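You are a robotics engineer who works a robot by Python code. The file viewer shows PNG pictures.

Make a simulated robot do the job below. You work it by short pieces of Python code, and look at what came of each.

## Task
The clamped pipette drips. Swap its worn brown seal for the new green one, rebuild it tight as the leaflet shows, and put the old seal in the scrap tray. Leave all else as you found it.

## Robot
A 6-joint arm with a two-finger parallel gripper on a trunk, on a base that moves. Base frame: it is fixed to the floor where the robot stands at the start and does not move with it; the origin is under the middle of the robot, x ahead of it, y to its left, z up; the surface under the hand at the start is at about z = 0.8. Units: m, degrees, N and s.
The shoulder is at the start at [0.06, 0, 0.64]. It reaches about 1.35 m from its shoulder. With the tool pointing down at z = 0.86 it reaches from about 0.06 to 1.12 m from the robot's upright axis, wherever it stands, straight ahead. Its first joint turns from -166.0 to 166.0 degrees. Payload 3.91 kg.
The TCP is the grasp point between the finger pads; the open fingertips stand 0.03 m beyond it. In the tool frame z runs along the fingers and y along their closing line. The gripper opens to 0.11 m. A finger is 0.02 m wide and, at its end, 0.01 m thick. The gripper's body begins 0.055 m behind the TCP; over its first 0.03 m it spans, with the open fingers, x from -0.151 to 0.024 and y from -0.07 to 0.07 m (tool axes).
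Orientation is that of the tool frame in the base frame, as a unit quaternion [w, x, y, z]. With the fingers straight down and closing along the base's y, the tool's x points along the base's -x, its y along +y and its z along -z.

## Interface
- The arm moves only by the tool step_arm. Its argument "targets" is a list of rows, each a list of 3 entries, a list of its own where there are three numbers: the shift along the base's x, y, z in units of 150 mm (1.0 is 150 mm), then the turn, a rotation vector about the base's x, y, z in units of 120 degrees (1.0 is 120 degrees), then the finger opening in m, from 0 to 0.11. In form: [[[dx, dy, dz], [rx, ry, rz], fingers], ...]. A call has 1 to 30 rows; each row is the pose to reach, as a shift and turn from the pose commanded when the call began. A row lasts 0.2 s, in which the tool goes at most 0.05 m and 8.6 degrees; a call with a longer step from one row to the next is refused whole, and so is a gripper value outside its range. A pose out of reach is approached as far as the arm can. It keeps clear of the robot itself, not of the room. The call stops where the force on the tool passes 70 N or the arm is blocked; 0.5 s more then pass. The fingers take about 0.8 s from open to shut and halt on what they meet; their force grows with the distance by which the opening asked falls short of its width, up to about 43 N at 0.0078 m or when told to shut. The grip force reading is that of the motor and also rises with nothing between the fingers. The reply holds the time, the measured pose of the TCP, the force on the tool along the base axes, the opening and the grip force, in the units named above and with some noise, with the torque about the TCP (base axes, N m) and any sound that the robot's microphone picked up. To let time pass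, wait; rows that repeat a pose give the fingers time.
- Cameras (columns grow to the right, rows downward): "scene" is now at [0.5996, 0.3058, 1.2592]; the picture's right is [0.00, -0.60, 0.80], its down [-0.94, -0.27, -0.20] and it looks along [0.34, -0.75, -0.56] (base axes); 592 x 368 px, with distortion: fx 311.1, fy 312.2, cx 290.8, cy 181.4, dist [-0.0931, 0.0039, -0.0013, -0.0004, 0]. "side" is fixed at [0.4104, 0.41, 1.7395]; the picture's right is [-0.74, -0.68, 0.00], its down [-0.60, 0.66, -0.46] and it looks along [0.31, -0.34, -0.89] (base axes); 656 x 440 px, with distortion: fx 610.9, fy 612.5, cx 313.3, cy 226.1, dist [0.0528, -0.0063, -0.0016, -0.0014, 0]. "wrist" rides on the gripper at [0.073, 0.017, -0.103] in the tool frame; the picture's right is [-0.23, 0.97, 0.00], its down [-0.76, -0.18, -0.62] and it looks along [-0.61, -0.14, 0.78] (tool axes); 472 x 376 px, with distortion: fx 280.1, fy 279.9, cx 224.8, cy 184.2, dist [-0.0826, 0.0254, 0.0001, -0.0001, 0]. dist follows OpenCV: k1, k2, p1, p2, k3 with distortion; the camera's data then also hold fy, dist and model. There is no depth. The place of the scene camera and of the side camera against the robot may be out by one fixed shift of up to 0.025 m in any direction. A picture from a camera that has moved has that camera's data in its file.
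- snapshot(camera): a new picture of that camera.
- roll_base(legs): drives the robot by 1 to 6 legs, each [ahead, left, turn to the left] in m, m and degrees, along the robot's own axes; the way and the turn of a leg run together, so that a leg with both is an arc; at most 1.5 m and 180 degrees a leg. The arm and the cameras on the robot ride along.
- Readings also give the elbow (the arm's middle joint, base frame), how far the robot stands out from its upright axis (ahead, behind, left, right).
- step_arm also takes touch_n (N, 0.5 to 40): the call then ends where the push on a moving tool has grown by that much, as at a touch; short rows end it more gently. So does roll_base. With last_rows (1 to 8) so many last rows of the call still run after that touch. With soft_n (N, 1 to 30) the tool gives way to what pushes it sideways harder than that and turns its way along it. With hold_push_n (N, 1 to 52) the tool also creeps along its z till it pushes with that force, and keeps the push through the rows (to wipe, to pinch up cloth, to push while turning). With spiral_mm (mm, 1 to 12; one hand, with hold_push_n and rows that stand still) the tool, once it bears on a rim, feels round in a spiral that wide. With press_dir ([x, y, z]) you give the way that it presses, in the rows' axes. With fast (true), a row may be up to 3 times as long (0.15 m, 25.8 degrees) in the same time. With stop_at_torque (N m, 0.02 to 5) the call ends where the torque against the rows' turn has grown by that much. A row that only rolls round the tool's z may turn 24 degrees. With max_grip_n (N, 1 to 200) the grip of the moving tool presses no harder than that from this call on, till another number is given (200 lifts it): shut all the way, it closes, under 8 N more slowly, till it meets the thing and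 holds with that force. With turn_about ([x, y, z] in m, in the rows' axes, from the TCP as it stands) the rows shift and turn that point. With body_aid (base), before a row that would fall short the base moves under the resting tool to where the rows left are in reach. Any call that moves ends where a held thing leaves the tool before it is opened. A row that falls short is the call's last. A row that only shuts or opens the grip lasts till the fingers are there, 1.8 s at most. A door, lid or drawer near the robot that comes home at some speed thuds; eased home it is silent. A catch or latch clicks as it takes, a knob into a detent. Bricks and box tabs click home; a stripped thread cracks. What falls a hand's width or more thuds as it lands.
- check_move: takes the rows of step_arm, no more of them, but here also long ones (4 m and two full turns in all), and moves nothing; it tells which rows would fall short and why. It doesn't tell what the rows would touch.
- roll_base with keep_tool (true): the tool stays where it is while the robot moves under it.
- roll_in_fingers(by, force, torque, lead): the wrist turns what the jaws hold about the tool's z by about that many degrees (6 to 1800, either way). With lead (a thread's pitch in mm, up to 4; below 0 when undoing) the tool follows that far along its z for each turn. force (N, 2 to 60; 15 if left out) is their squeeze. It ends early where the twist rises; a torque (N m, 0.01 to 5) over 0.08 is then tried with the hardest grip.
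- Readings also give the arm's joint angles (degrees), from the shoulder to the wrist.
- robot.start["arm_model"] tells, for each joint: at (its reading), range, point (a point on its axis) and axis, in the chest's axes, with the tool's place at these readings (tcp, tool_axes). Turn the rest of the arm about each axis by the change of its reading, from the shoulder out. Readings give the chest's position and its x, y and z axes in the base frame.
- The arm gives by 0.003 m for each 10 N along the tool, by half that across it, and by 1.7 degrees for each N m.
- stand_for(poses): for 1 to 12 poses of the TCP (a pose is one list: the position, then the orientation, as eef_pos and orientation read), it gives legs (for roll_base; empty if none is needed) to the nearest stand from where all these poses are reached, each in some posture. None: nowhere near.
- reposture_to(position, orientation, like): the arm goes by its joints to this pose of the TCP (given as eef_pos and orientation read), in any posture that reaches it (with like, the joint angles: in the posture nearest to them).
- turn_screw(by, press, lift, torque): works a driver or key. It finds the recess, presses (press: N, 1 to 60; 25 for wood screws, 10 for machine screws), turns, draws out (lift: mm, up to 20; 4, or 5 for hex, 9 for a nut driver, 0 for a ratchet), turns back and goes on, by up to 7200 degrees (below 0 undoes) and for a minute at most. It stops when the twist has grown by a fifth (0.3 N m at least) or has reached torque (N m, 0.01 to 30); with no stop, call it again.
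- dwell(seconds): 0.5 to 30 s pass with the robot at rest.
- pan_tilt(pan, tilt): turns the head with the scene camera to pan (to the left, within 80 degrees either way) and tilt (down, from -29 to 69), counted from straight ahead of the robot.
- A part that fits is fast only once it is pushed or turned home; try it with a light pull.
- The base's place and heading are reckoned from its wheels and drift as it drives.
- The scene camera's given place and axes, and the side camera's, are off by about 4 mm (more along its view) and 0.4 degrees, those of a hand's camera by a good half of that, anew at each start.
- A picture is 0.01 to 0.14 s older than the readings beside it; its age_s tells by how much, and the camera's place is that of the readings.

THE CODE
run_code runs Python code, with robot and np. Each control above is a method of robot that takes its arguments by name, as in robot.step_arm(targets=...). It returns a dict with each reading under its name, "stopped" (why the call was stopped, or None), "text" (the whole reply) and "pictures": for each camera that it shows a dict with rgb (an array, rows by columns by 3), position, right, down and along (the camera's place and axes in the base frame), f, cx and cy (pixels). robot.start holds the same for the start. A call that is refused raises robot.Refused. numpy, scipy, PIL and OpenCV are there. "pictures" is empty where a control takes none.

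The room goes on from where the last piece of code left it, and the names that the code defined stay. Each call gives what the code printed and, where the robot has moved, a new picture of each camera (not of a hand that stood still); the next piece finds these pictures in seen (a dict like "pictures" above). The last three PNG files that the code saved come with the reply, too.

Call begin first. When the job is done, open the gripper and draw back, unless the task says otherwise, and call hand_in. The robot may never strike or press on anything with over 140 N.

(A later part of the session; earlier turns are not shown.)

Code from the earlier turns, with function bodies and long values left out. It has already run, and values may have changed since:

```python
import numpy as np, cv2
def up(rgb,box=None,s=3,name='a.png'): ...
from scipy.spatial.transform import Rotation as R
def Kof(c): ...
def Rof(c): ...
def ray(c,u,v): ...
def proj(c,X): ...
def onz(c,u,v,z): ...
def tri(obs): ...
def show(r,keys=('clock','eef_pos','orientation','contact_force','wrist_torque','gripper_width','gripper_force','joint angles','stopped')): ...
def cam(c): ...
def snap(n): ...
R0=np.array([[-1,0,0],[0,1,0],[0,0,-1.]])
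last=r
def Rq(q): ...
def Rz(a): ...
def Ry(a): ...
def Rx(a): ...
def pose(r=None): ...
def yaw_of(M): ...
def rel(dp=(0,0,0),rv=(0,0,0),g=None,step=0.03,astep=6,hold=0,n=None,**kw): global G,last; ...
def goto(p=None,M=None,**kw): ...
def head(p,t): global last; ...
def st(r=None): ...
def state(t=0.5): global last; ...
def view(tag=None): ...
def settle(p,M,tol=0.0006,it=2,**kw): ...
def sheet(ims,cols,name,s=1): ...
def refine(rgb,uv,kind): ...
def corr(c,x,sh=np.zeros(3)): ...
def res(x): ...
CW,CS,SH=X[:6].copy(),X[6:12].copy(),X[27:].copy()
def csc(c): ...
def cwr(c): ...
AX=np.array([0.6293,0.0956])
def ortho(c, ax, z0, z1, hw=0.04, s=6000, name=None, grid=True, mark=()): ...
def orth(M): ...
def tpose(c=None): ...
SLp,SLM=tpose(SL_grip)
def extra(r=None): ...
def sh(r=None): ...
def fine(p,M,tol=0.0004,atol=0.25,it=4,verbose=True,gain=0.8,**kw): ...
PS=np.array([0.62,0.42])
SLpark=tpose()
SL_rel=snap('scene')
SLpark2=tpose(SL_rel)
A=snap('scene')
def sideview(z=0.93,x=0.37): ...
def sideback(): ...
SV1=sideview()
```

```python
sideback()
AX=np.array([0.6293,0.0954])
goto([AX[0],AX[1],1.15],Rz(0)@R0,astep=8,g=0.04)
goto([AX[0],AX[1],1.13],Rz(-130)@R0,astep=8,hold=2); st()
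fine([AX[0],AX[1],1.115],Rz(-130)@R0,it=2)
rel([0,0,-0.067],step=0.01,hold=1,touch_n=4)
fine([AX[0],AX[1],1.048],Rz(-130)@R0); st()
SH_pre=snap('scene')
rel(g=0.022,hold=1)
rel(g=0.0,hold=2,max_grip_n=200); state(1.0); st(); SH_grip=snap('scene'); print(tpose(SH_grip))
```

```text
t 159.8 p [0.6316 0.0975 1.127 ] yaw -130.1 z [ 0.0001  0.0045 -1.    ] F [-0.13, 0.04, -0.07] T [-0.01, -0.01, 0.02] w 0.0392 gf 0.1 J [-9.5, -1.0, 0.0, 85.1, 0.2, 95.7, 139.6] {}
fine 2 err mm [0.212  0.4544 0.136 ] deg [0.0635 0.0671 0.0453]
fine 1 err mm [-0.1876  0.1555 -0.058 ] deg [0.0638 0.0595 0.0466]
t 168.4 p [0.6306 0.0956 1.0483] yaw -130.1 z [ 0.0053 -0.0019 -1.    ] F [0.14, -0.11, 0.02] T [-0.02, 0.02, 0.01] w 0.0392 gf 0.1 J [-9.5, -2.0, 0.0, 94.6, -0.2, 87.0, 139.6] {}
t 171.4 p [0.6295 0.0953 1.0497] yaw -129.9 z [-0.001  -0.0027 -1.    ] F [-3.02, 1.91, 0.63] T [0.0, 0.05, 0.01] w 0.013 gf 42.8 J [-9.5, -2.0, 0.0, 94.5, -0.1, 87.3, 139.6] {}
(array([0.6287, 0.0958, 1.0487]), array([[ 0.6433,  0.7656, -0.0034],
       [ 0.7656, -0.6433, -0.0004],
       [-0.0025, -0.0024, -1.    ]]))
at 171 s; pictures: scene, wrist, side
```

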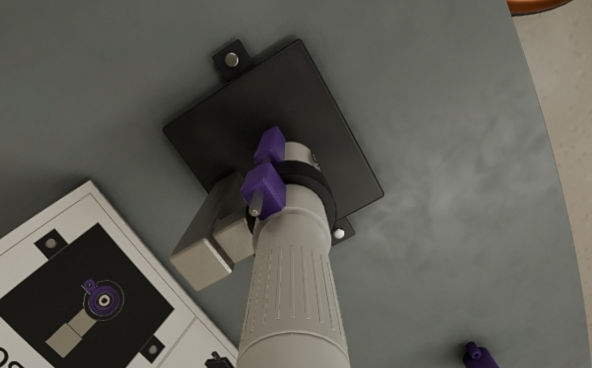

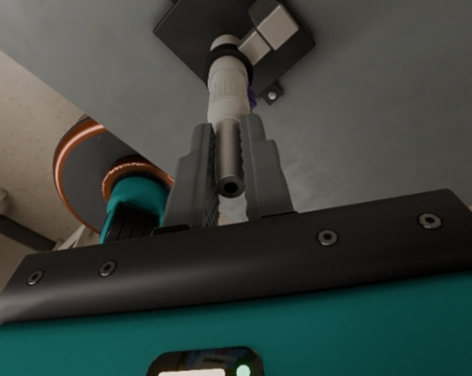

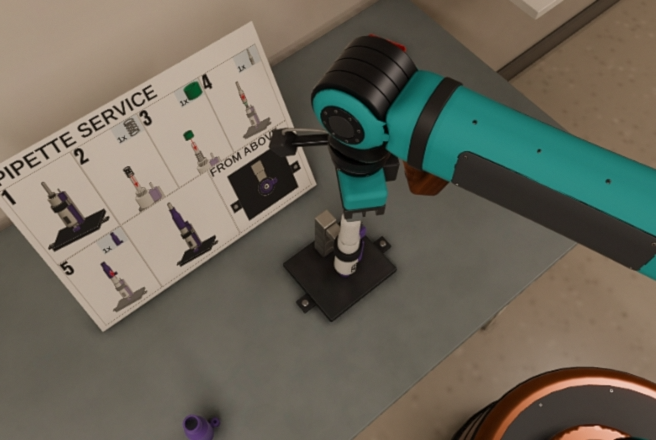

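```python
rel([-0.0005,0.0003,0],hold=3); sh()
ims=[snap('scene')['rgb']]
for i in range(8):
    rel(rv=[0,0,2 if i<4 else 6],hold=3,stop_at_torque=0.9); sh()
    if last['stopped']: break
    if i in(3,5,7): ims.append(snap('scene')['rgb'])
sheet([i[150:368,200:400] for i in ims],4,'a.png',2)
```

```text
p [0.6295 0.0953 1.0497] yaw -129.9 F [-2.73, 2.1, 0.64] T [0.05, 0.06, -0.01] w 0.013 42.9
p [0.6295 0.0953 1.0497] yaw -128.4 F [-2.95, 1.62, 0.63] T [0.02, -0.02, -0.17] w 0.013 42.9
p [0.6295 0.0953 1.0497] yaw -126.2 F [-3.23, 2.01, 0.48] T [0.03, -0.01, -0.16] w 0.013 43.0
p [0.6295 0.0953 1.0497] yaw -124.5 F [-2.92, 2.09, 0.25] T [0.01, -0.01, -0.22] w 0.013 43.1
p [0.6295 0.0953 1.0497] yaw -122.2 F [-3.46, 2.18, 0.38] T [-0.01, -0.03, -0.23] w 0.013 42.8
p [0.6295 0.0954 1.0497] yaw -116.0 F [-3.54, 1.66, 0.16] T [-0.03, -0.05, -0.14] w 0.013 43.2
p [0.6294 0.0956 1.0498] yaw -110.4 F [-2.01, -0.9, 0.61] T [-0.04, 0.02, -0.14] w 0.013 43.3
p [0.6294 0.0956 1.0498] yaw -103.8 F [-4.13, -0.7, 0.49] T [-0.06, -0.02, -0.04] w 0.013 43.0
p [0.6294 0.0956 1.0498] yaw -98.0 F [-5.93, -1.48, 0.45] T [0.01, -0.04, -0.02] w 0.013 43.6
at 180 s; pictures: scene, wrist, side, a.png
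```

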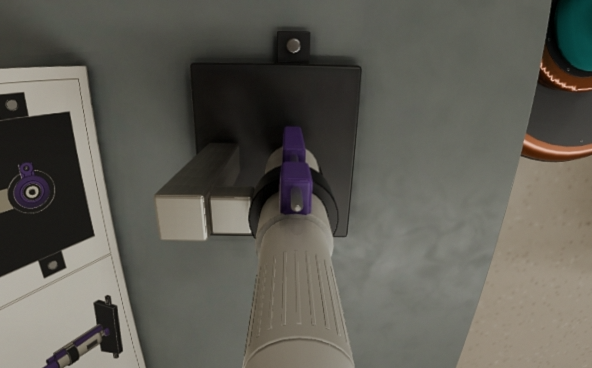

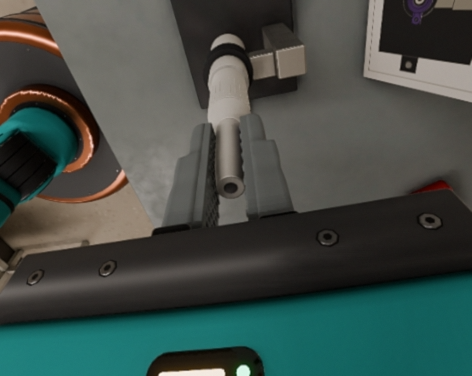

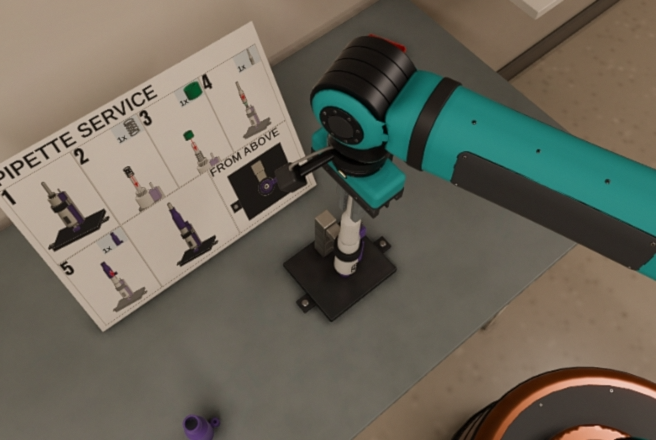

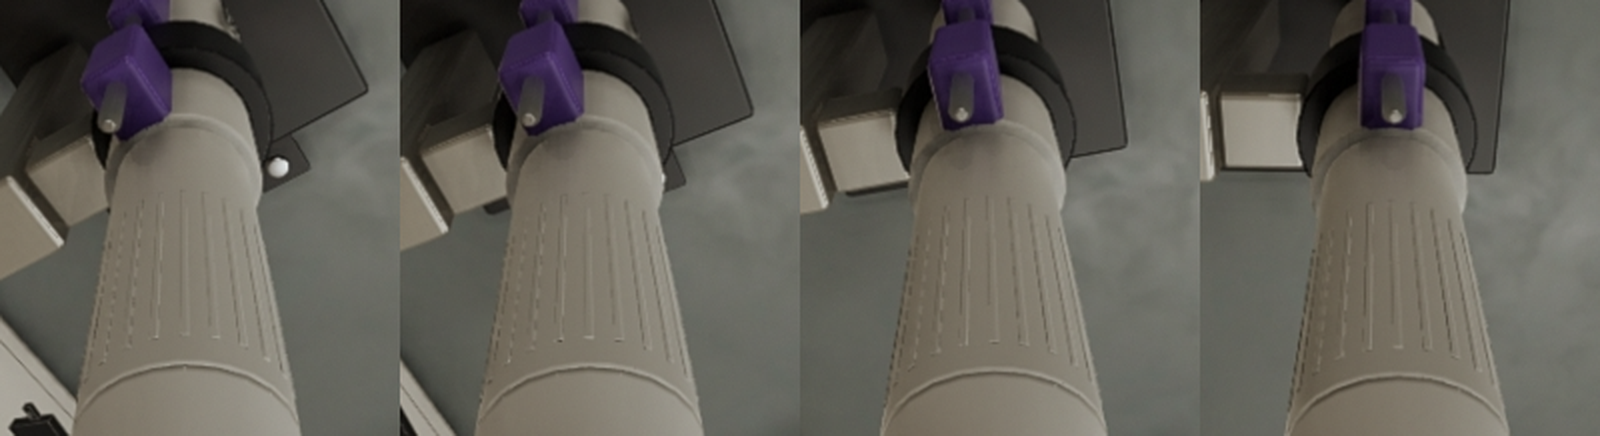

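```python
TURN=32.0; LOG=[]
def comply(fz=0.0,gain=0.7):
    F=np.array(last.get('mean force',last['contact_force'])); F[2]-=fz
    d=F*np.array([0.00015,0.00015,0.0003])*gain
    return np.clip(d,-0.001,0.001)
def stroke(total,step=30,fz=0.0,lead=0.0,tq=0.5):
    global TURN
    n=int(round(abs(total)/step)); s=np.sign(total)*step
    for i in range(n):
        d=comply(fz)+np.array([0,0,lead*s/360])
        rel(d,[0,0,s],astep=7.5,hold=3,stop_at_torque=tq); TURN+=s
        p,M=tpose(); LOG.append((TURN,p,last['mean force'] if 'mean force' in last else last['contact_force'],last['wrist_torque']))
        print('%5.0f'%TURN,p,'yaw %.0f'%yaw_of(M),'z',M[:2,2],'F',LOG[-1][2],'T',LOG[-1][3],last['gripper_width']); extra()
        if last['stopped']: break
rel(comply(),hold=3); sh()
stroke(240,lead=0.001)
```

```text
p [0.6294 0.0955 1.0498] yaw -97.9 F [-5.29, 1.11, 0.35] T [0.03, -0.01, -0.02] w 0.013 43.3
   62 [0.6285 0.0951 1.049 ] yaw -68 z [-0.003  -0.0063] F [-0.94, -0.47, 0.89] T [-0.01, -0.07, 0.0] 0.013
   92 [0.6287 0.0947 1.049 ] yaw -38 z [-0.0002 -0.0058] F [-1.58, 0.71, 0.67] T [0.04, -0.03, -0.03] 0.013
  122 [0.6289 0.0944 1.0492] yaw -8 z [ 0.004  -0.0043] F [0.44, 0.49, 0.52] T [0.02, -0.07, -0.05] 0.013
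  152 [0.6295 0.0945 1.0493] yaw 22 z [ 0.0053 -0.0029] F [-0.38, -0.63, -1.5] T [0.01, 0.01, 0.0] 0.013
  182 [0.6298 0.0947 1.0494] yaw 52 z [0.006  0.0007] F [1.74, -1.77, 0.05] T [-0.14, -0.18, 0.0] 0.013
  212 [0.6301 0.0951 1.0496] yaw 82 z [0.0043 0.0026] F [0.16, -2.01, 0.29] T [-0.03, -0.04, -0.01] 0.013
  242 [0.6301 0.0955 1.0497] yaw 112 z [0.0015 0.0047] F [0.04, -0.86, 0.59] T [0.01, -0.02, -0.02] 0.013
  272 [0.63   0.0958 1.0498] yaw 142 z [-0.0026  0.0063] F [-1.39, 0.99, -1.84] T [0.03, -0.01, -0.03] 0.013
at 192 s; pictures: scene, wrist, side
```

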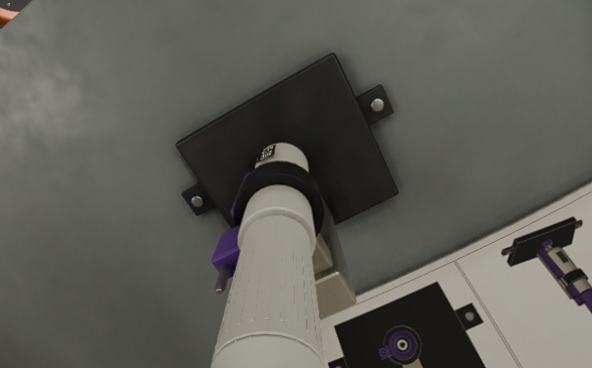

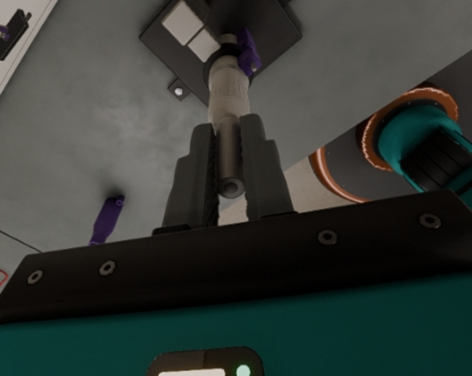

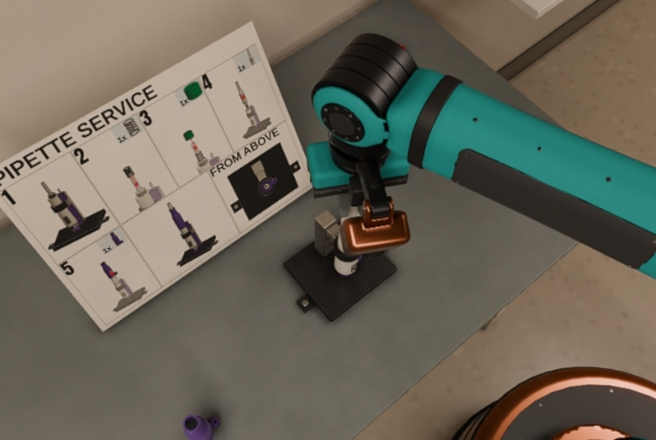

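```python
def pulltest(lim=3.5,maxd=0.003):
    z0=tpose()[0][2]; tot=0
    while tot<maxd-1e-6:
        rel([0,0,0.0006],hold=3); tot+=0.0006
        print('  pull',round(tot,4),'dz %.4f'%(tpose()[0][2]-z0),last['mean force']); extra()
        if last['mean force'][2]<-lim:
            rel([0,0,-tot*0.9],hold=3); sh(); return False
    return True
print(pulltest())
```

```text
pull 0.0006 dz -0.0000 [-1.37, 1.6, -2.27]
  pull 0.0012 dz 0.0001 [-0.41, 0.24, -4.95]
p [0.6298 0.0957 1.0493] yaw 142.3 F [-1.55, 0.89, -3.37] T [-0.01, -0.05, -0.01] w 0.013 43.1
False
at 195 s; pictures: scene, wrist, side
```

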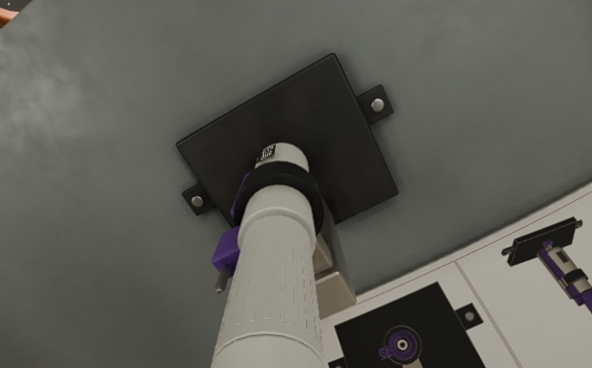

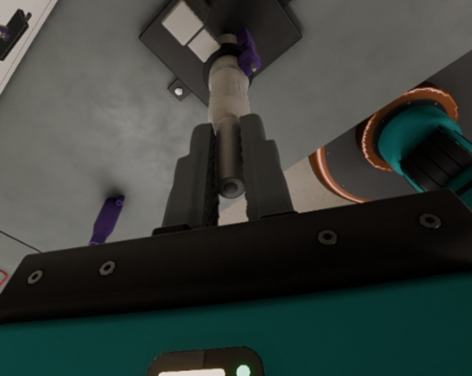

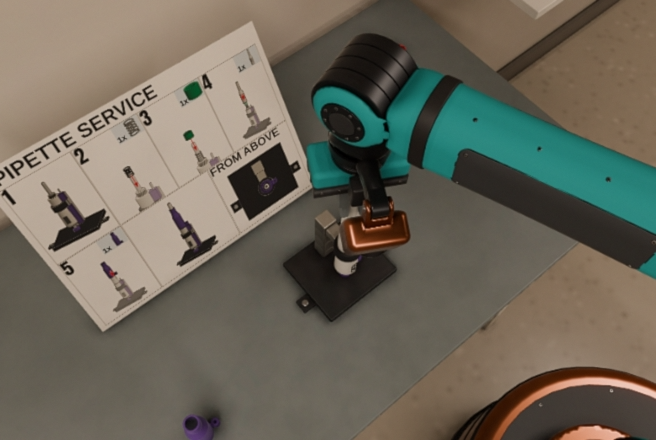

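```python
AX=np.array([0.6294,0.0952])
def regrip(y_to,z):
    rel(g=0.020,hold=1); rel(g=0.036,hold=1)
    y=yaw_of(pose()[1])
    rel(rv=[0,0,y_to-y],astep=12,hold=1)
    fine([AX[0],AX[1],z],Rz(y_to)@R0,it=3)
    rel(g=0.021,hold=1); rel(g=0.0,hold=2); state(0.7); sh()
regrip(-130,1.0497)
stroke(270,lead=0.0015,fz=-2.0)
```

```text
fine 3 err mm [0.3475 0.6899 0.0087] deg [-0.1692  0.0838 -0.1054]
p [0.6304 0.0957 1.0503] yaw -129.9 F [-3.29, 2.17, 0.37] T [0.04, 0.02, 0.01] w 0.0131 43.2
  302 [0.6285 0.0955 1.0505] yaw -100 z [-0.0031  0.0033] F [0.06, 1.58, 0.59] T [0.03, -0.03, -0.03] 0.0131
  332 [0.6287 0.0951 1.0506] yaw -70 z [-0.0061  0.0023] F [-6.63, 2.16, -2.08] T [0.07, -0.05, -0.04] 0.0131
  362 [0.6288 0.0947 1.0507] yaw -40 z [-0.0068 -0.0009] F [-3.03, -0.03, -1.72] T [0.2, 0.11, -0.02] 0.0131
  392 [0.6291 0.0944 1.0509] yaw -10 z [-0.0062 -0.0029] F [-2.97, 1.3, -2.56] T [0.11, 0.22, -0.04] 0.0131
  422 [0.6295 0.0946 1.0509] yaw 20 z [-0.0032 -0.0064] F [-0.46, -0.47, -2.31] T [0.03, -0.01, -0.01] 0.0131
  452 [0.6297 0.0947 1.0511] yaw 50 z [ 0.0018 -0.0063] F [1.79, -1.95, -2.62] T [-0.14, 0.13, -0.01] 0.0131
  482 [0.63   0.0952 1.0512] yaw 80 z [ 0.0036 -0.0055] F [-0.58, -2.7, -2.45] T [-0.23, 0.04, -0.04] 0.0131
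  512 [0.63   0.0956 1.0513] yaw 110 z [ 0.0062 -0.0032] F [4.05, -0.22, 0.03] T [0.06, -0.29, -0.03] 0.0131
  542 [0.6296 0.0959 1.0515] yaw 140 z [ 0.0071 -0.0003] F [3.51, -1.11, -2.07] T [-0.05, -0.03, -0.03] 0.0131
at 223 s; pictures: scene, wrist, side
```

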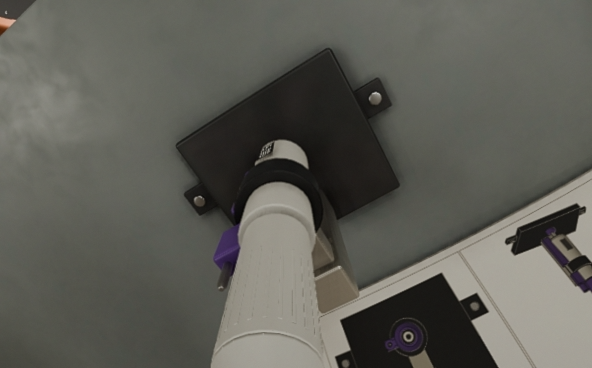

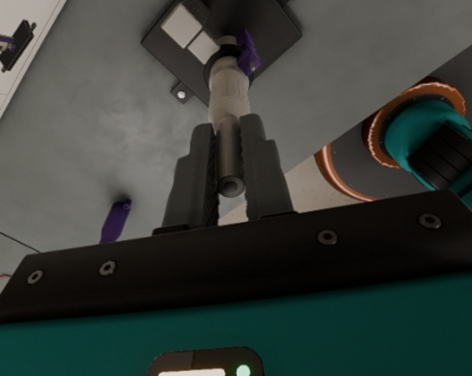

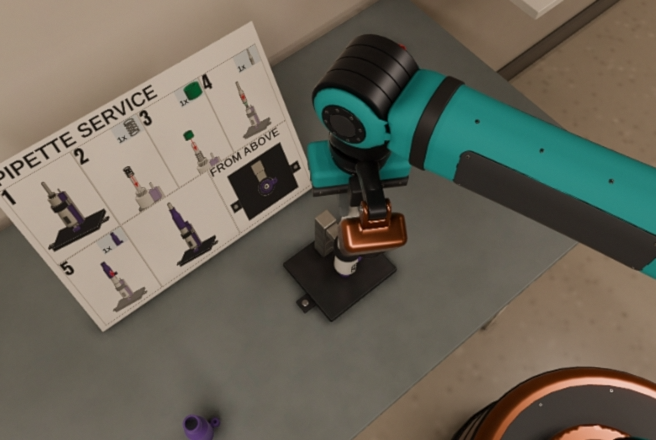

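```python
if not pulltest():
    regrip(-130,1.0510)
    z_start=tpose()[0][2]; T0=TURN
    for k in range(9):
        stroke(30,lead=0.0015,fz=-2.5)
        if LOG[-1][1][2]-z_start-(TURN-T0)/360*0.0015>0.0015: print('free?'); break
```

```text
pull 0.0006 dz 0.0000 [3.0, -1.49, -2.27]
  pull 0.0012 dz -0.0000 [2.06, -0.96, -4.8]
p [0.6306 0.0946 1.0531] yaw 140.0 F [2.27, -1.04, -3.32] T [-0.05, -0.05, 0.03] w 0.0131 42.8
fine 3 err mm [0.178  0.272  0.7909] deg [0.1816 0.2688 0.0352]
p [0.6293 0.095  1.0514] yaw -129.9 F [-2.99, 2.16, 0.27] T [0.11, 0.13, -0.04] w 0.0133 43.2
  572 [0.6283 0.095  1.051 ] yaw -100 z [-0.0004 -0.0001] F [-0.04, 1.18, -0.07] T [0.05, -0.02, -0.03] 0.0133
  602 [0.6285 0.0945 1.051 ] yaw -70 z [-0.0004  0.0004] F [2.61, 3.31, -5.05] T [-0.01, -0.08, -0.02] 0.0133
  632 [0.629  0.0942 1.0512] yaw -40 z [-0.0013  0.0005] F [-1.62, 2.82, -2.79] T [-0.16, 0.16, -0.01] 0.0133
  662 [0.6295 0.0942 1.0513] yaw -10 z [-0.0005 -0.0006] F [0.09, 0.93, -3.17] T [0.03, -0.05, -0.02] 0.0133
  692 [0.6298 0.0945 1.0514] yaw 20 z [ 0.0014 -0.0016] F [2.08, 1.49, -3.12] T [0.0, -0.07, 0.01] 0.0133
  722 [0.6302 0.0949 1.0516] yaw 50 z [0.0013 0.0004] F [2.05, 3.01, -3.69] T [-0.13, -0.21, 0.01] 0.0133
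  752 [0.6303 0.0953 1.0517] yaw 80 z [0.0012 0.0007] F [-0.23, 0.68, -3.41] T [-0.02, -0.09, 0.0] 0.0133
  782 [0.63   0.096  1.0519] yaw 110 z [0.0005 0.0001] F [-0.87, -0.96, -2.25] T [-0.02, -0.04, -0.04] 0.0133
  812 [0.6297 0.0963 1.0519] yaw 140 z [-0.0003  0.0005] F [-1.23, 0.24, -0.48] T [0.2, -0.23, -0.06] 0.0133
at 253 s; pictures: scene, wrist, side
```

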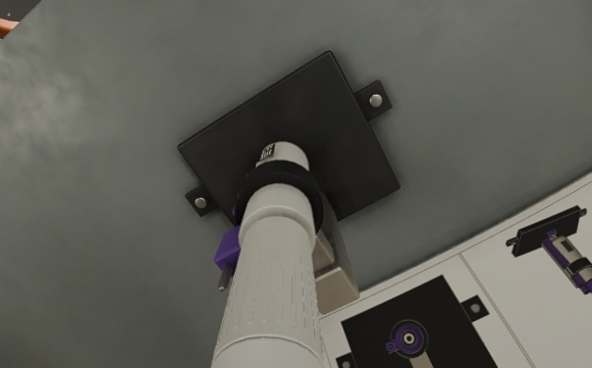

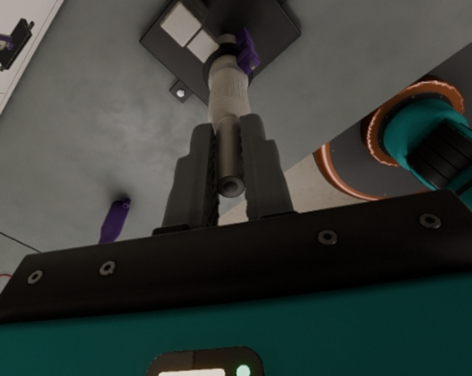

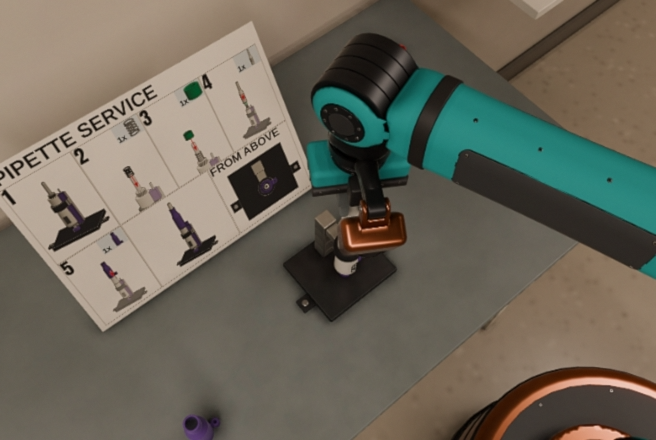

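```python
GC=np.array([0,0.001,0])
AX=np.array([0.6293,0.0952])
def regrip(y_to,z):
    rel(g=0.020,hold=1); rel(g=0.036,hold=1)
    y=yaw_of(pose()[1])
    rel(rv=[0,0,y_to-y],astep=12,hold=1)
    M=Rz(y_to)@R0
    fine(np.array([AX[0],AX[1],z])-M@GC,M,it=3)
    rel(g=0.021,hold=1); rel(g=0.0,hold=2); state(0.7); sh()
if not pulltest():
    regrip(-130,1.0520)
    z_start=tpose()[0][2]; T0=TURN
    for k in range(9):
        stroke(30,lead=0.0015,fz=-2.5)
        if LOG[-1][1][2]-z_start-(TURN-T0)/360*0.0015>0.0015: print('free?'); break
```

```text
pull 0.0006 dz -0.0000 [-2.23, 0.17, -2.74]
  pull 0.0012 dz 0.0000 [-3.69, 0.18, -5.01]
p [0.6312 0.0948 1.0516] yaw 140.1 F [-3.09, 0.65, -3.63] T [0.24, -0.11, 0.0] w 0.0133 42.5
fine 3 err mm [-0.3899 -0.5819  0.5983] deg [0.0717 0.1264 0.0704]
p [0.6291 0.0959 1.0516] yaw -130.1 F [0.86, -0.55, 0.48] T [0.03, 0.01, -0.04] w 0.013 43.1
  842 [0.6285 0.096  1.0522] yaw -100 z [-0.0012 -0.0001] F [0.28, 0.58, -0.31] T [0.01, 0.03, 0.01] 0.013
  872 [0.6283 0.0955 1.0522] yaw -70 z [-0.0023 -0.0001] F [-1.55, 2.43, -3.75] T [0.0, 0.0, -0.01] 0.013
  902 [0.6284 0.095  1.0524] yaw -40 z [-0.0025 -0.0016] F [-5.79, -0.87, -6.32] T [-0.17, 0.14, -0.1] 0.013
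  932 [0.6286 0.0946 1.0525] yaw -10 z [-0.0009 -0.0016] F [-1.29, -2.05, -1.23] T [-0.24, 0.03, -0.02] 0.013
  962 [0.6291 0.0944 1.0526] yaw 20 z [-0.     -0.0024] F [-0.68, -3.62, -2.87] T [-0.21, -0.08, -0.04] 0.013
  992 [0.6295 0.0944 1.0527] yaw 50 z [ 0.0014 -0.0023] F [1.32, -2.14, -3.45] T [-0.03, -0.05, -0.04] 0.013
 1022 [0.6299 0.0947 1.0529] yaw 80 z [ 0.0017 -0.0017] F [3.99, -2.94, -3.14] T [-0.07, -0.3, -0.05] 0.013
 1052 [0.6301 0.0951 1.0531] yaw 110 z [ 0.0027 -0.0004] F [6.57, -0.34, -0.99] T [0.11, -0.3, -0.01] 0.013
 1082 [0.6293 0.096  1.0545] yaw 140 z [ 0.0058 -0.0043] F [3.32, -0.17, -0.68] T [0.01, -0.26, 0.02] 0.013
at 285 s; pictures: scene, wrist, side
```

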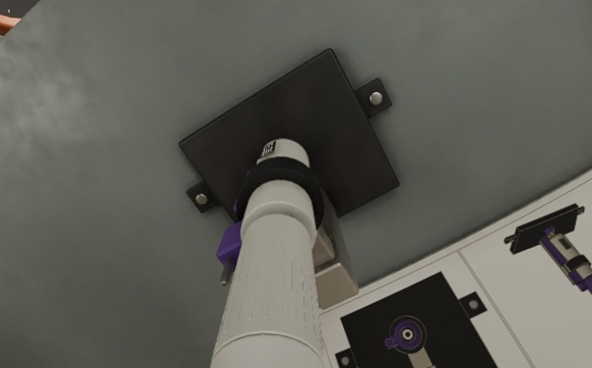

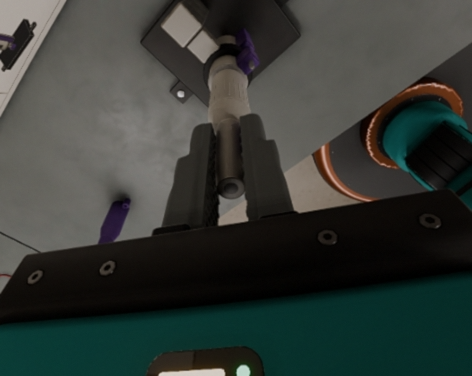

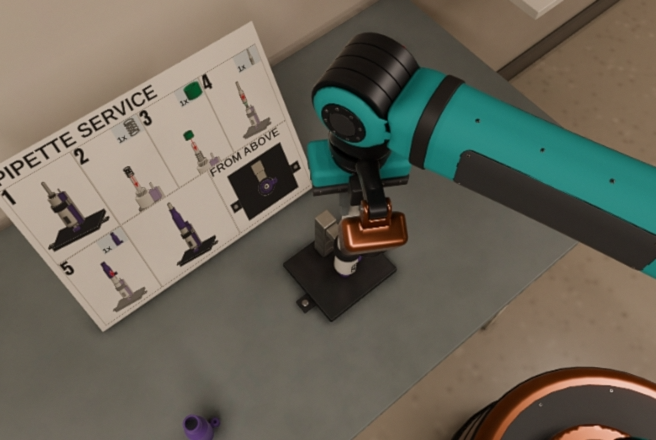

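```python
SH_free=snap('scene'); SH_freew=snap('wrist'); print(tpose(SH_free))
def lift(dzs,lim=5):
    for dz in dzs:
        d=comply(); d[2]=dz
        T=np.array(last['wrist_torque']); rv=np.clip(T*1.7*0.5,-0.3,0.3); rv[2]=0
        rel(d,rv,step=0.003,hold=3); p,M=tpose()
        print(p,'z',M[:2,2],'F',last['mean force'],'T',last['wrist_torque'],last['gripper_width']); extra()
        if last['stopped'] or last['mean force'][2]<-lim: break
lift([0.001,0.001,0.001,0.002,0.002,0.004,0.005])
```

```text
(array([0.6293, 0.096 , 1.0545]), array([[ 0.7692, -0.639 ,  0.0058],
       [-0.639 , -0.7692, -0.0043],
       [ 0.0073, -0.0004, -1.    ]]))
[0.629  0.0955 1.055 ] z [0.0048 0.0008] F [0.8, 0.32, -0.16] T [0.0, -0.05, -0.01] 0.013
[0.6296 0.0956 1.0559] z [0.0042 0.0004] F [0.01, -0.06, -0.24] T [0.0, 0.0, -0.04] 0.013
[0.6296 0.0956 1.0559] z [0.0042 0.0004] F [-0.1, -0.23, -0.05] T [-0.01, -0.01, 0.0] 0.013
[0.6302 0.096  1.0583] z [0.0041 0.0003] F [0.05, 0.1, -0.04] T [-0.01, -0.02, 0.01] 0.013
[0.6301 0.0958 1.0607] z [0.0038 0.0005] F [-0.22, -0.26, 0.13] T [-0.01, 0.02, 0.01] 0.013
[0.6296 0.0961 1.064 ] z [0.004  0.0004] F [0.15, 0.31, 0.04] T [-0.01, 0.01, 0.0] 0.013
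[0.6299 0.0958 1.0695] z [0.0044 0.0005] F [-0.23, -0.17, -0.03] T [0.0, -0.02, -0.05] 0.013
at 293 s; pictures: scene, wrist, side
```

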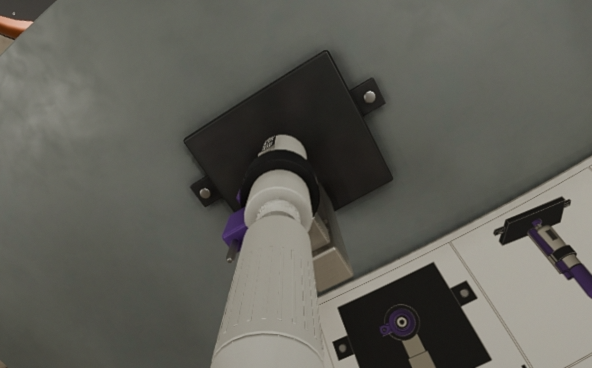

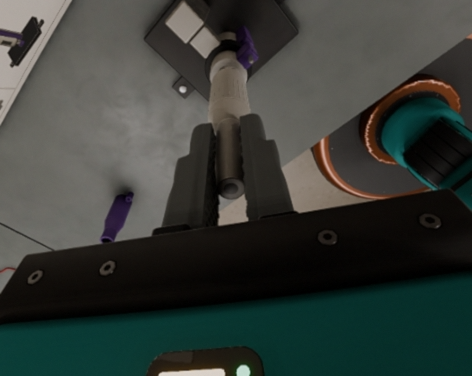

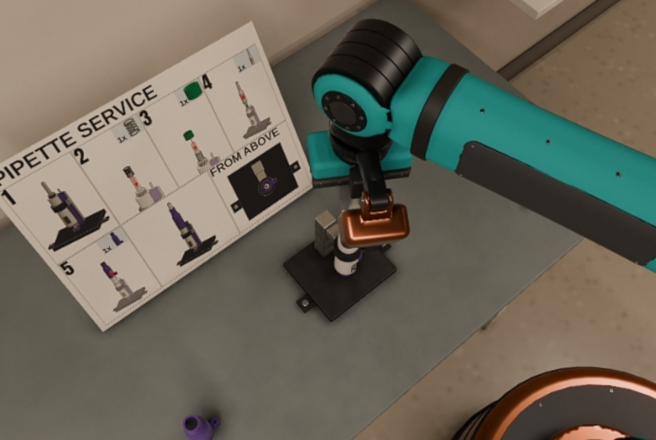

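```python
REF_SH=[snap('scene')]
for k in range(5):
    lift([0.012]); REF_SH.append(snap('scene'))
sheet([c['rgb'][80:330,170:400] for c in REF_SH],3,'a.png',2.2)
```

```text
[0.6301 0.0953 1.0812] z [0.0039 0.0004] F [0.11, -0.32, -0.11] T [-0.03, -0.02, 0.0] 0.013
[0.63   0.0954 1.0933] z [0.0039 0.0004] F [0.0, 0.0, -0.41] T [0.02, -0.02, -0.02] 0.013
[0.6296 0.0967 1.1059] z [0.0042 0.0004] F [-0.02, 0.26, -0.09] T [-0.04, -0.01, 0.0] 0.013
[0.6303 0.0957 1.1182] z [0.0042 0.0004] F [0.28, -0.09, -0.18] T [0.0, -0.02, -0.02] 0.013
[0.6299 0.096  1.1294] z [0.004  0.0005] F [0.23, 0.21, 0.02] T [0.01, 0.02, 0.01] 0.013
at 301 s; pictures: scene, wrist, side, a.png
```

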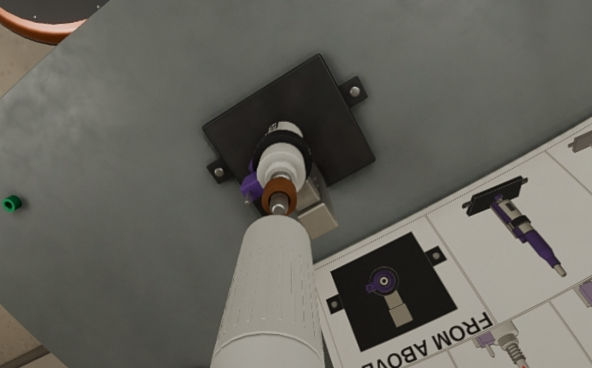

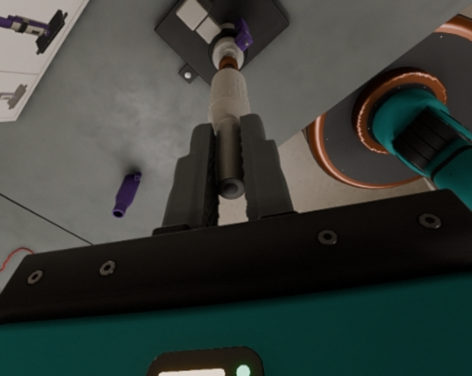

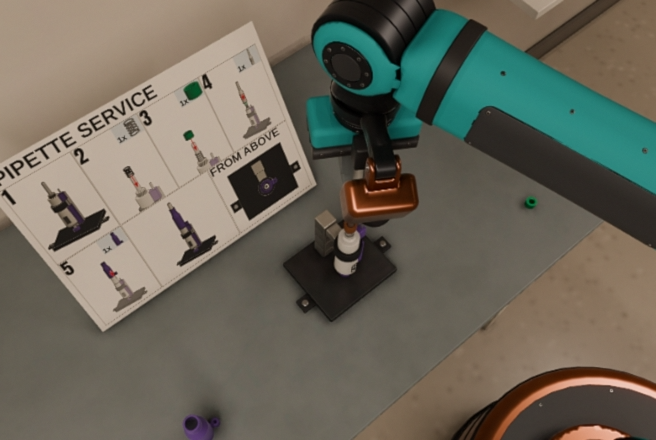

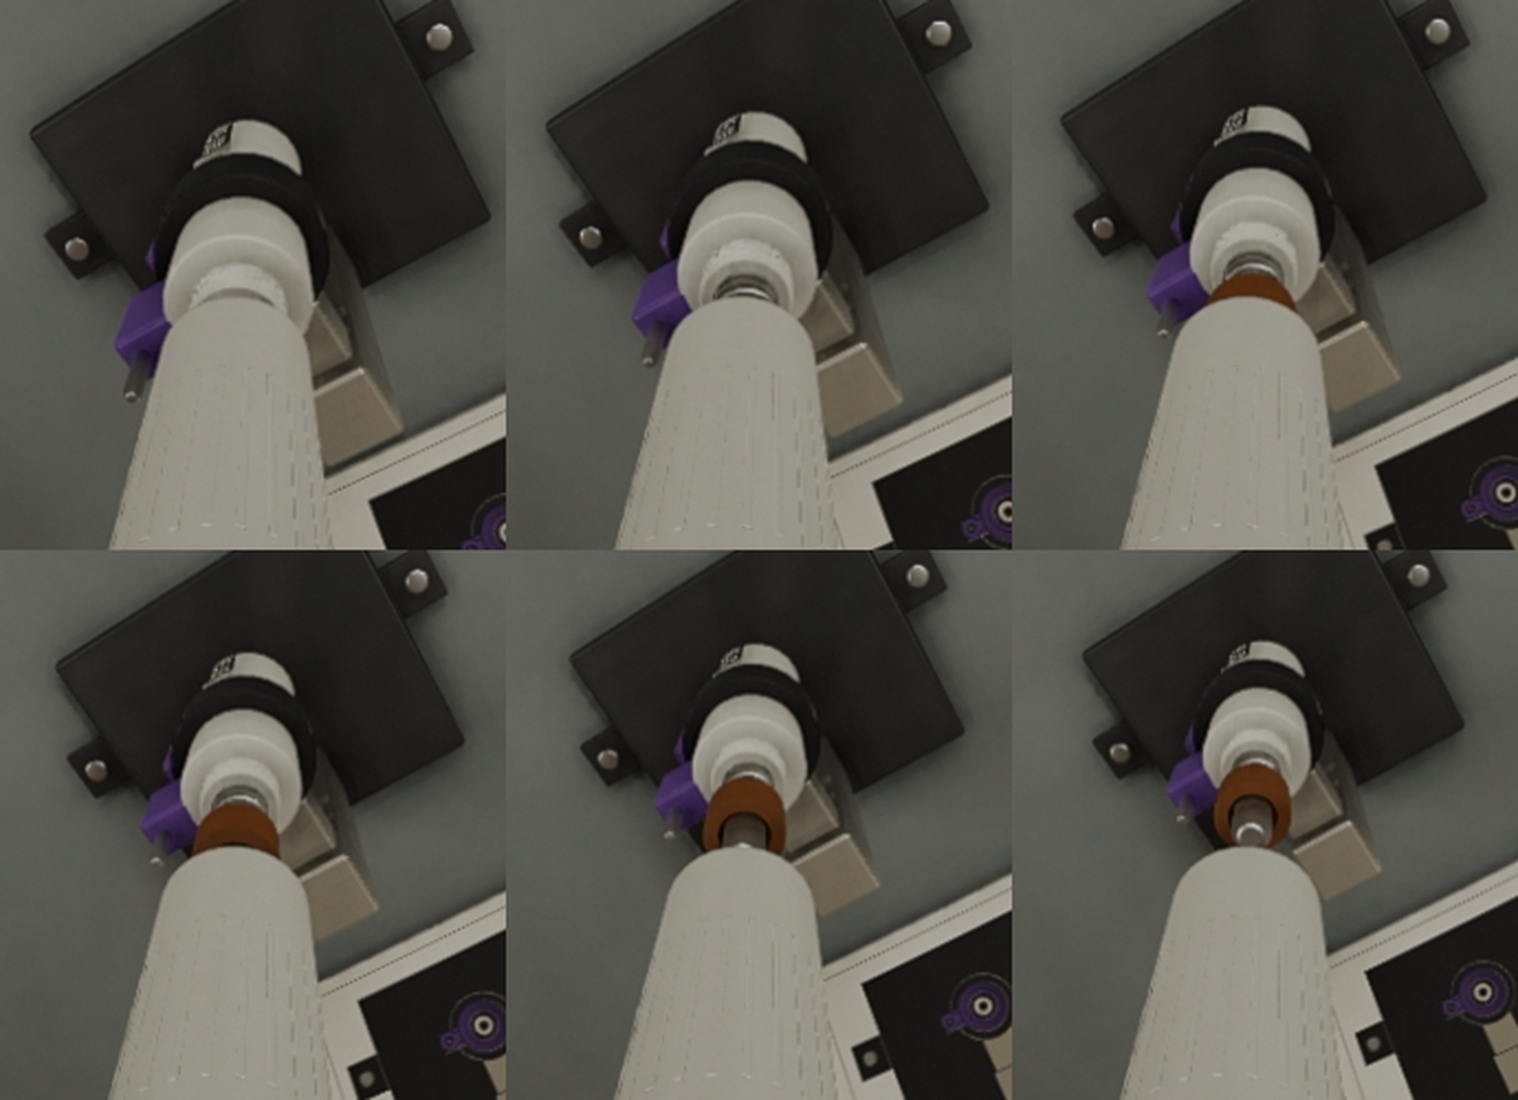

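```python
SHp,SHM=tpose()
rel([0,0,0.03],step=0.01)
PH=np.array([0.59,0.29])
goto([PH[0],PH[1],1.16],SHM,step=0.02)
goto([PH[0],PH[1],0.935],SHM,step=0.025,hold=2); sh()
fine([PH[0],PH[1],0.917],SHM,it=3)
def touchdown(maxd=0.016,f=1.2):
    rel([0,0,-maxd],step=0.001,touch_n=2); state(); sh()
    for i in range(8):
        if last['mean force'][2]>f: break
        rel([0,0,-0.0004],hold=3); sh()
    print(tpose())
touchdown()
```

```text
p [0.587 0.289 0.934] yaw 140.2 F [0.18, -0.26, -0.44] T [0.03, -0.01, 0.02] w 0.013 43.0
fine 3 err mm [-0.465   0.0883 -0.2004] deg [0.0412 0.0102 0.0023]
STOP: stopped in row 10: the force on the tool changed by as much as was asked; the commanded pose now lies on the row's line, as far along as the tool got
p [0.5903 0.2912 0.9087] yaw 140.2 F [0.01, -0.29, 0.93] T [0.0, 0.07, -0.02] w 0.013 43.1
p [0.5899 0.2906 0.9087] yaw 140.1 F [0.01, 0.55, 1.34] T [0.06, -0.04, -0.05] w 0.013 43.2
(array([0.5904, 0.2901, 0.9084]), array([[ 0.7677, -0.6408,  0.0044],
       [-0.6408, -0.7677,  0.0017],
       [ 0.0023, -0.0041, -1.    ]]))
at 316 s; pictures: scene, wrist, side
```

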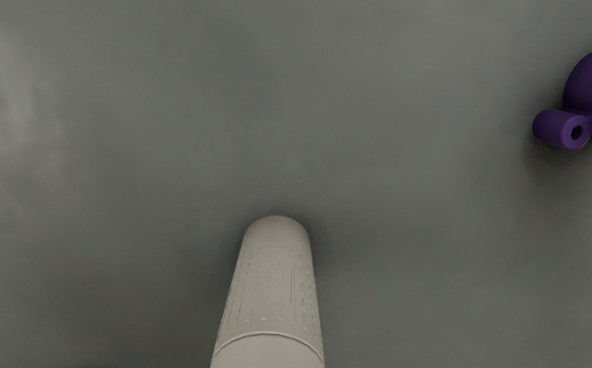

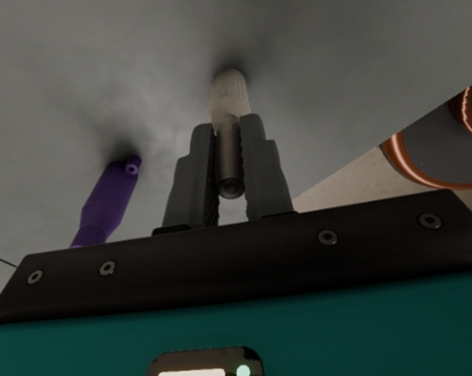

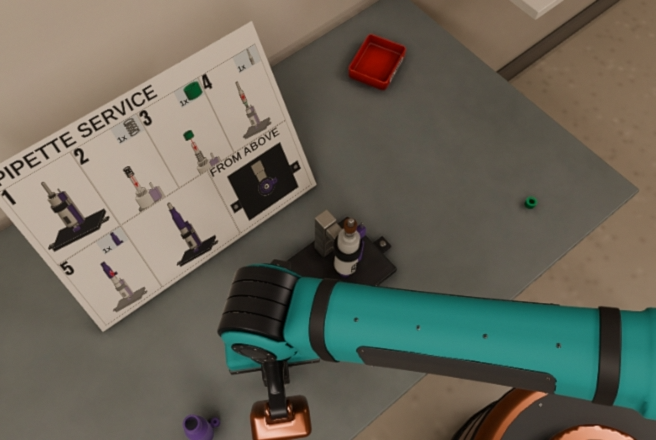

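```python
SHpark=tpose(); SH_parkimg=snap('scene')
for g in (0.0165,0.022,0.045): rel(g=g,hold=1)
sh(); SH_rel=snap('scene'); SHpark2=tpose(SH_rel); print(SHpark2)
rel([0,0,0.075],step=0.01,hold=1); A=snap('scene'); 
rel([0,0,0.17]); 
sheet([SH_rel['rgb'],A['rgb']],2,'b.png')
SH=SH if isinstance(SH,np.ndarray) else None
SV2=sideview(z=0.90,x=0.39)
ortho(csc(SV2),AX,0.91,1.03,s=9000,name='a.png')
```

```text
p [0.5899 0.289  0.9089] yaw 140.0 F [-0.04, -0.18, -0.27] T [-0.06, -0.05, 0.01] w 0.0453 0.0
(array([0.5905, 0.2902, 0.9083]), array([[ 0.7675, -0.641 ,  0.0038],
       [-0.641 , -0.7675,  0.002 ],
       [ 0.0016, -0.004 , -1.    ]]))
at 333 s; pictures: scene, wrist, side, b.png, a.png
```

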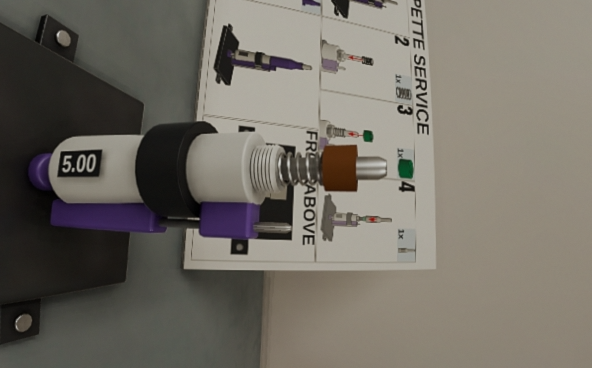

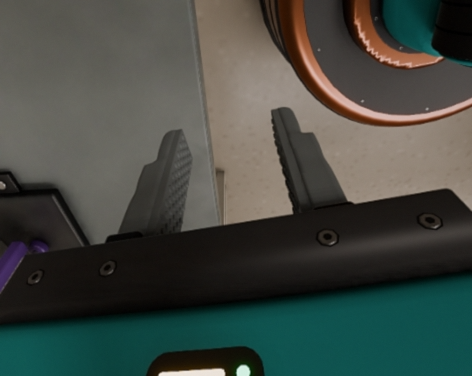

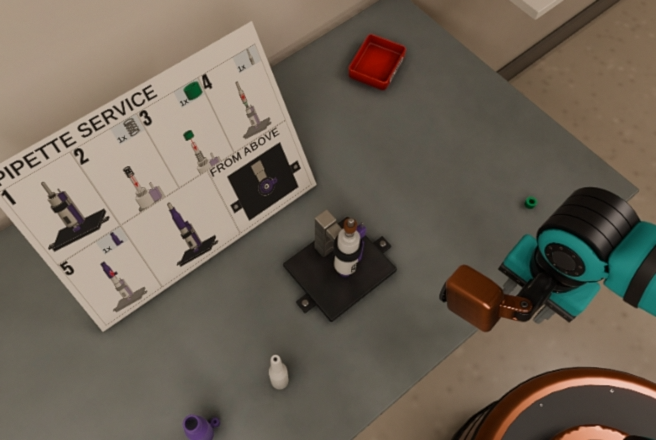

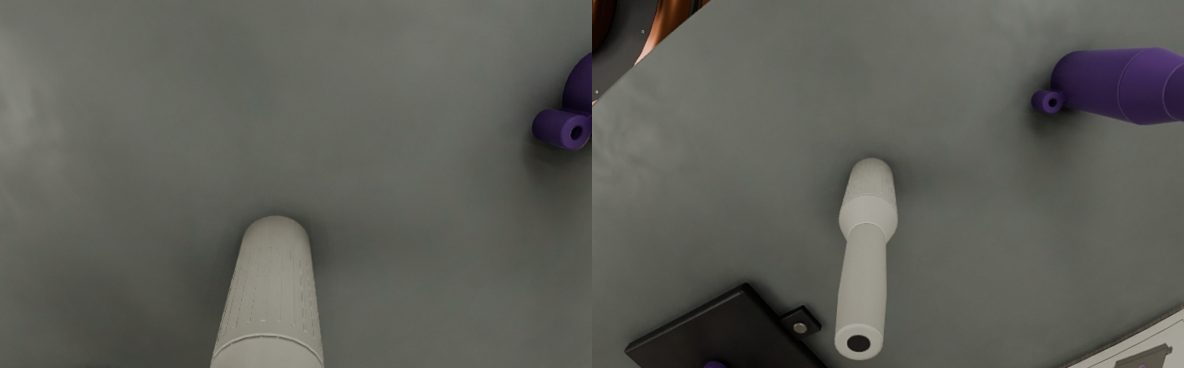

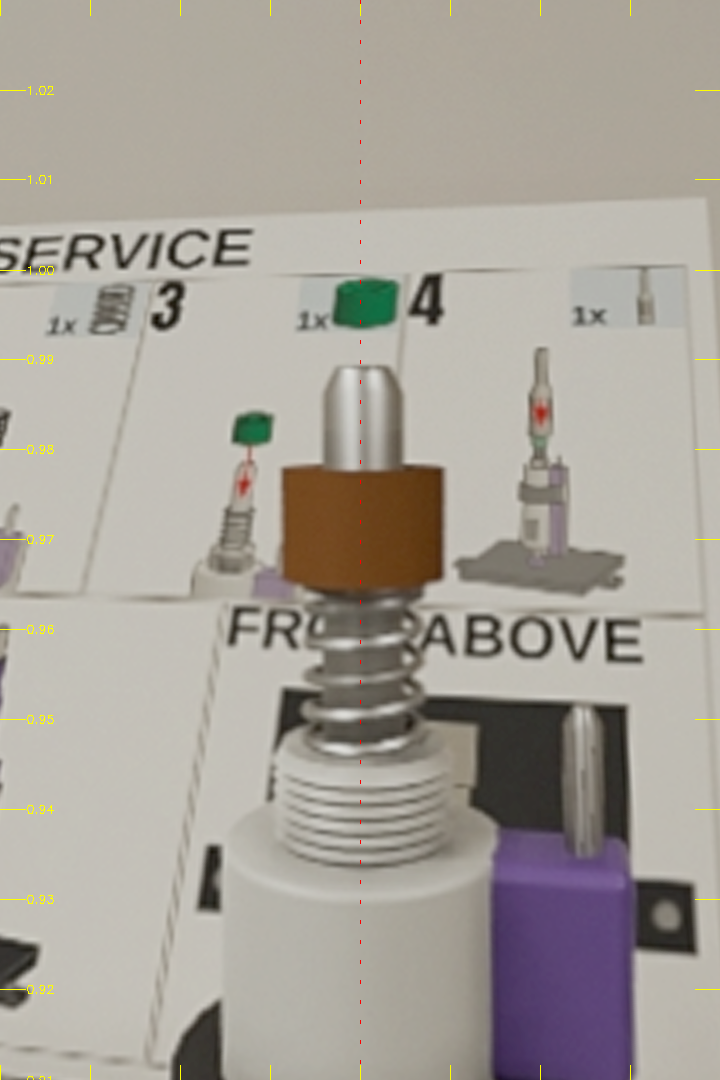

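```python
SH2=SH+np.array([0,0,0.0035])
def csc(c): return corr(c,CS,SH2)
sideback()
goto([0.55,-0.10,1.12],Rz(0)@R0,astep=8)
goto([0.72,-0.26,1.08],Rz(0)@R0,hold=2); state(); T1=snap('scene'); T1w=snap('wrist')
head(0,-20); T2=snap('scene'); head(0,20)
up(T1['rgb'],None,2,'a.png'); up(T2['rgb'],None,2,'b.png')
```

```text
at 347 s; pictures: scene, wrist, side, a.png, b.png
```

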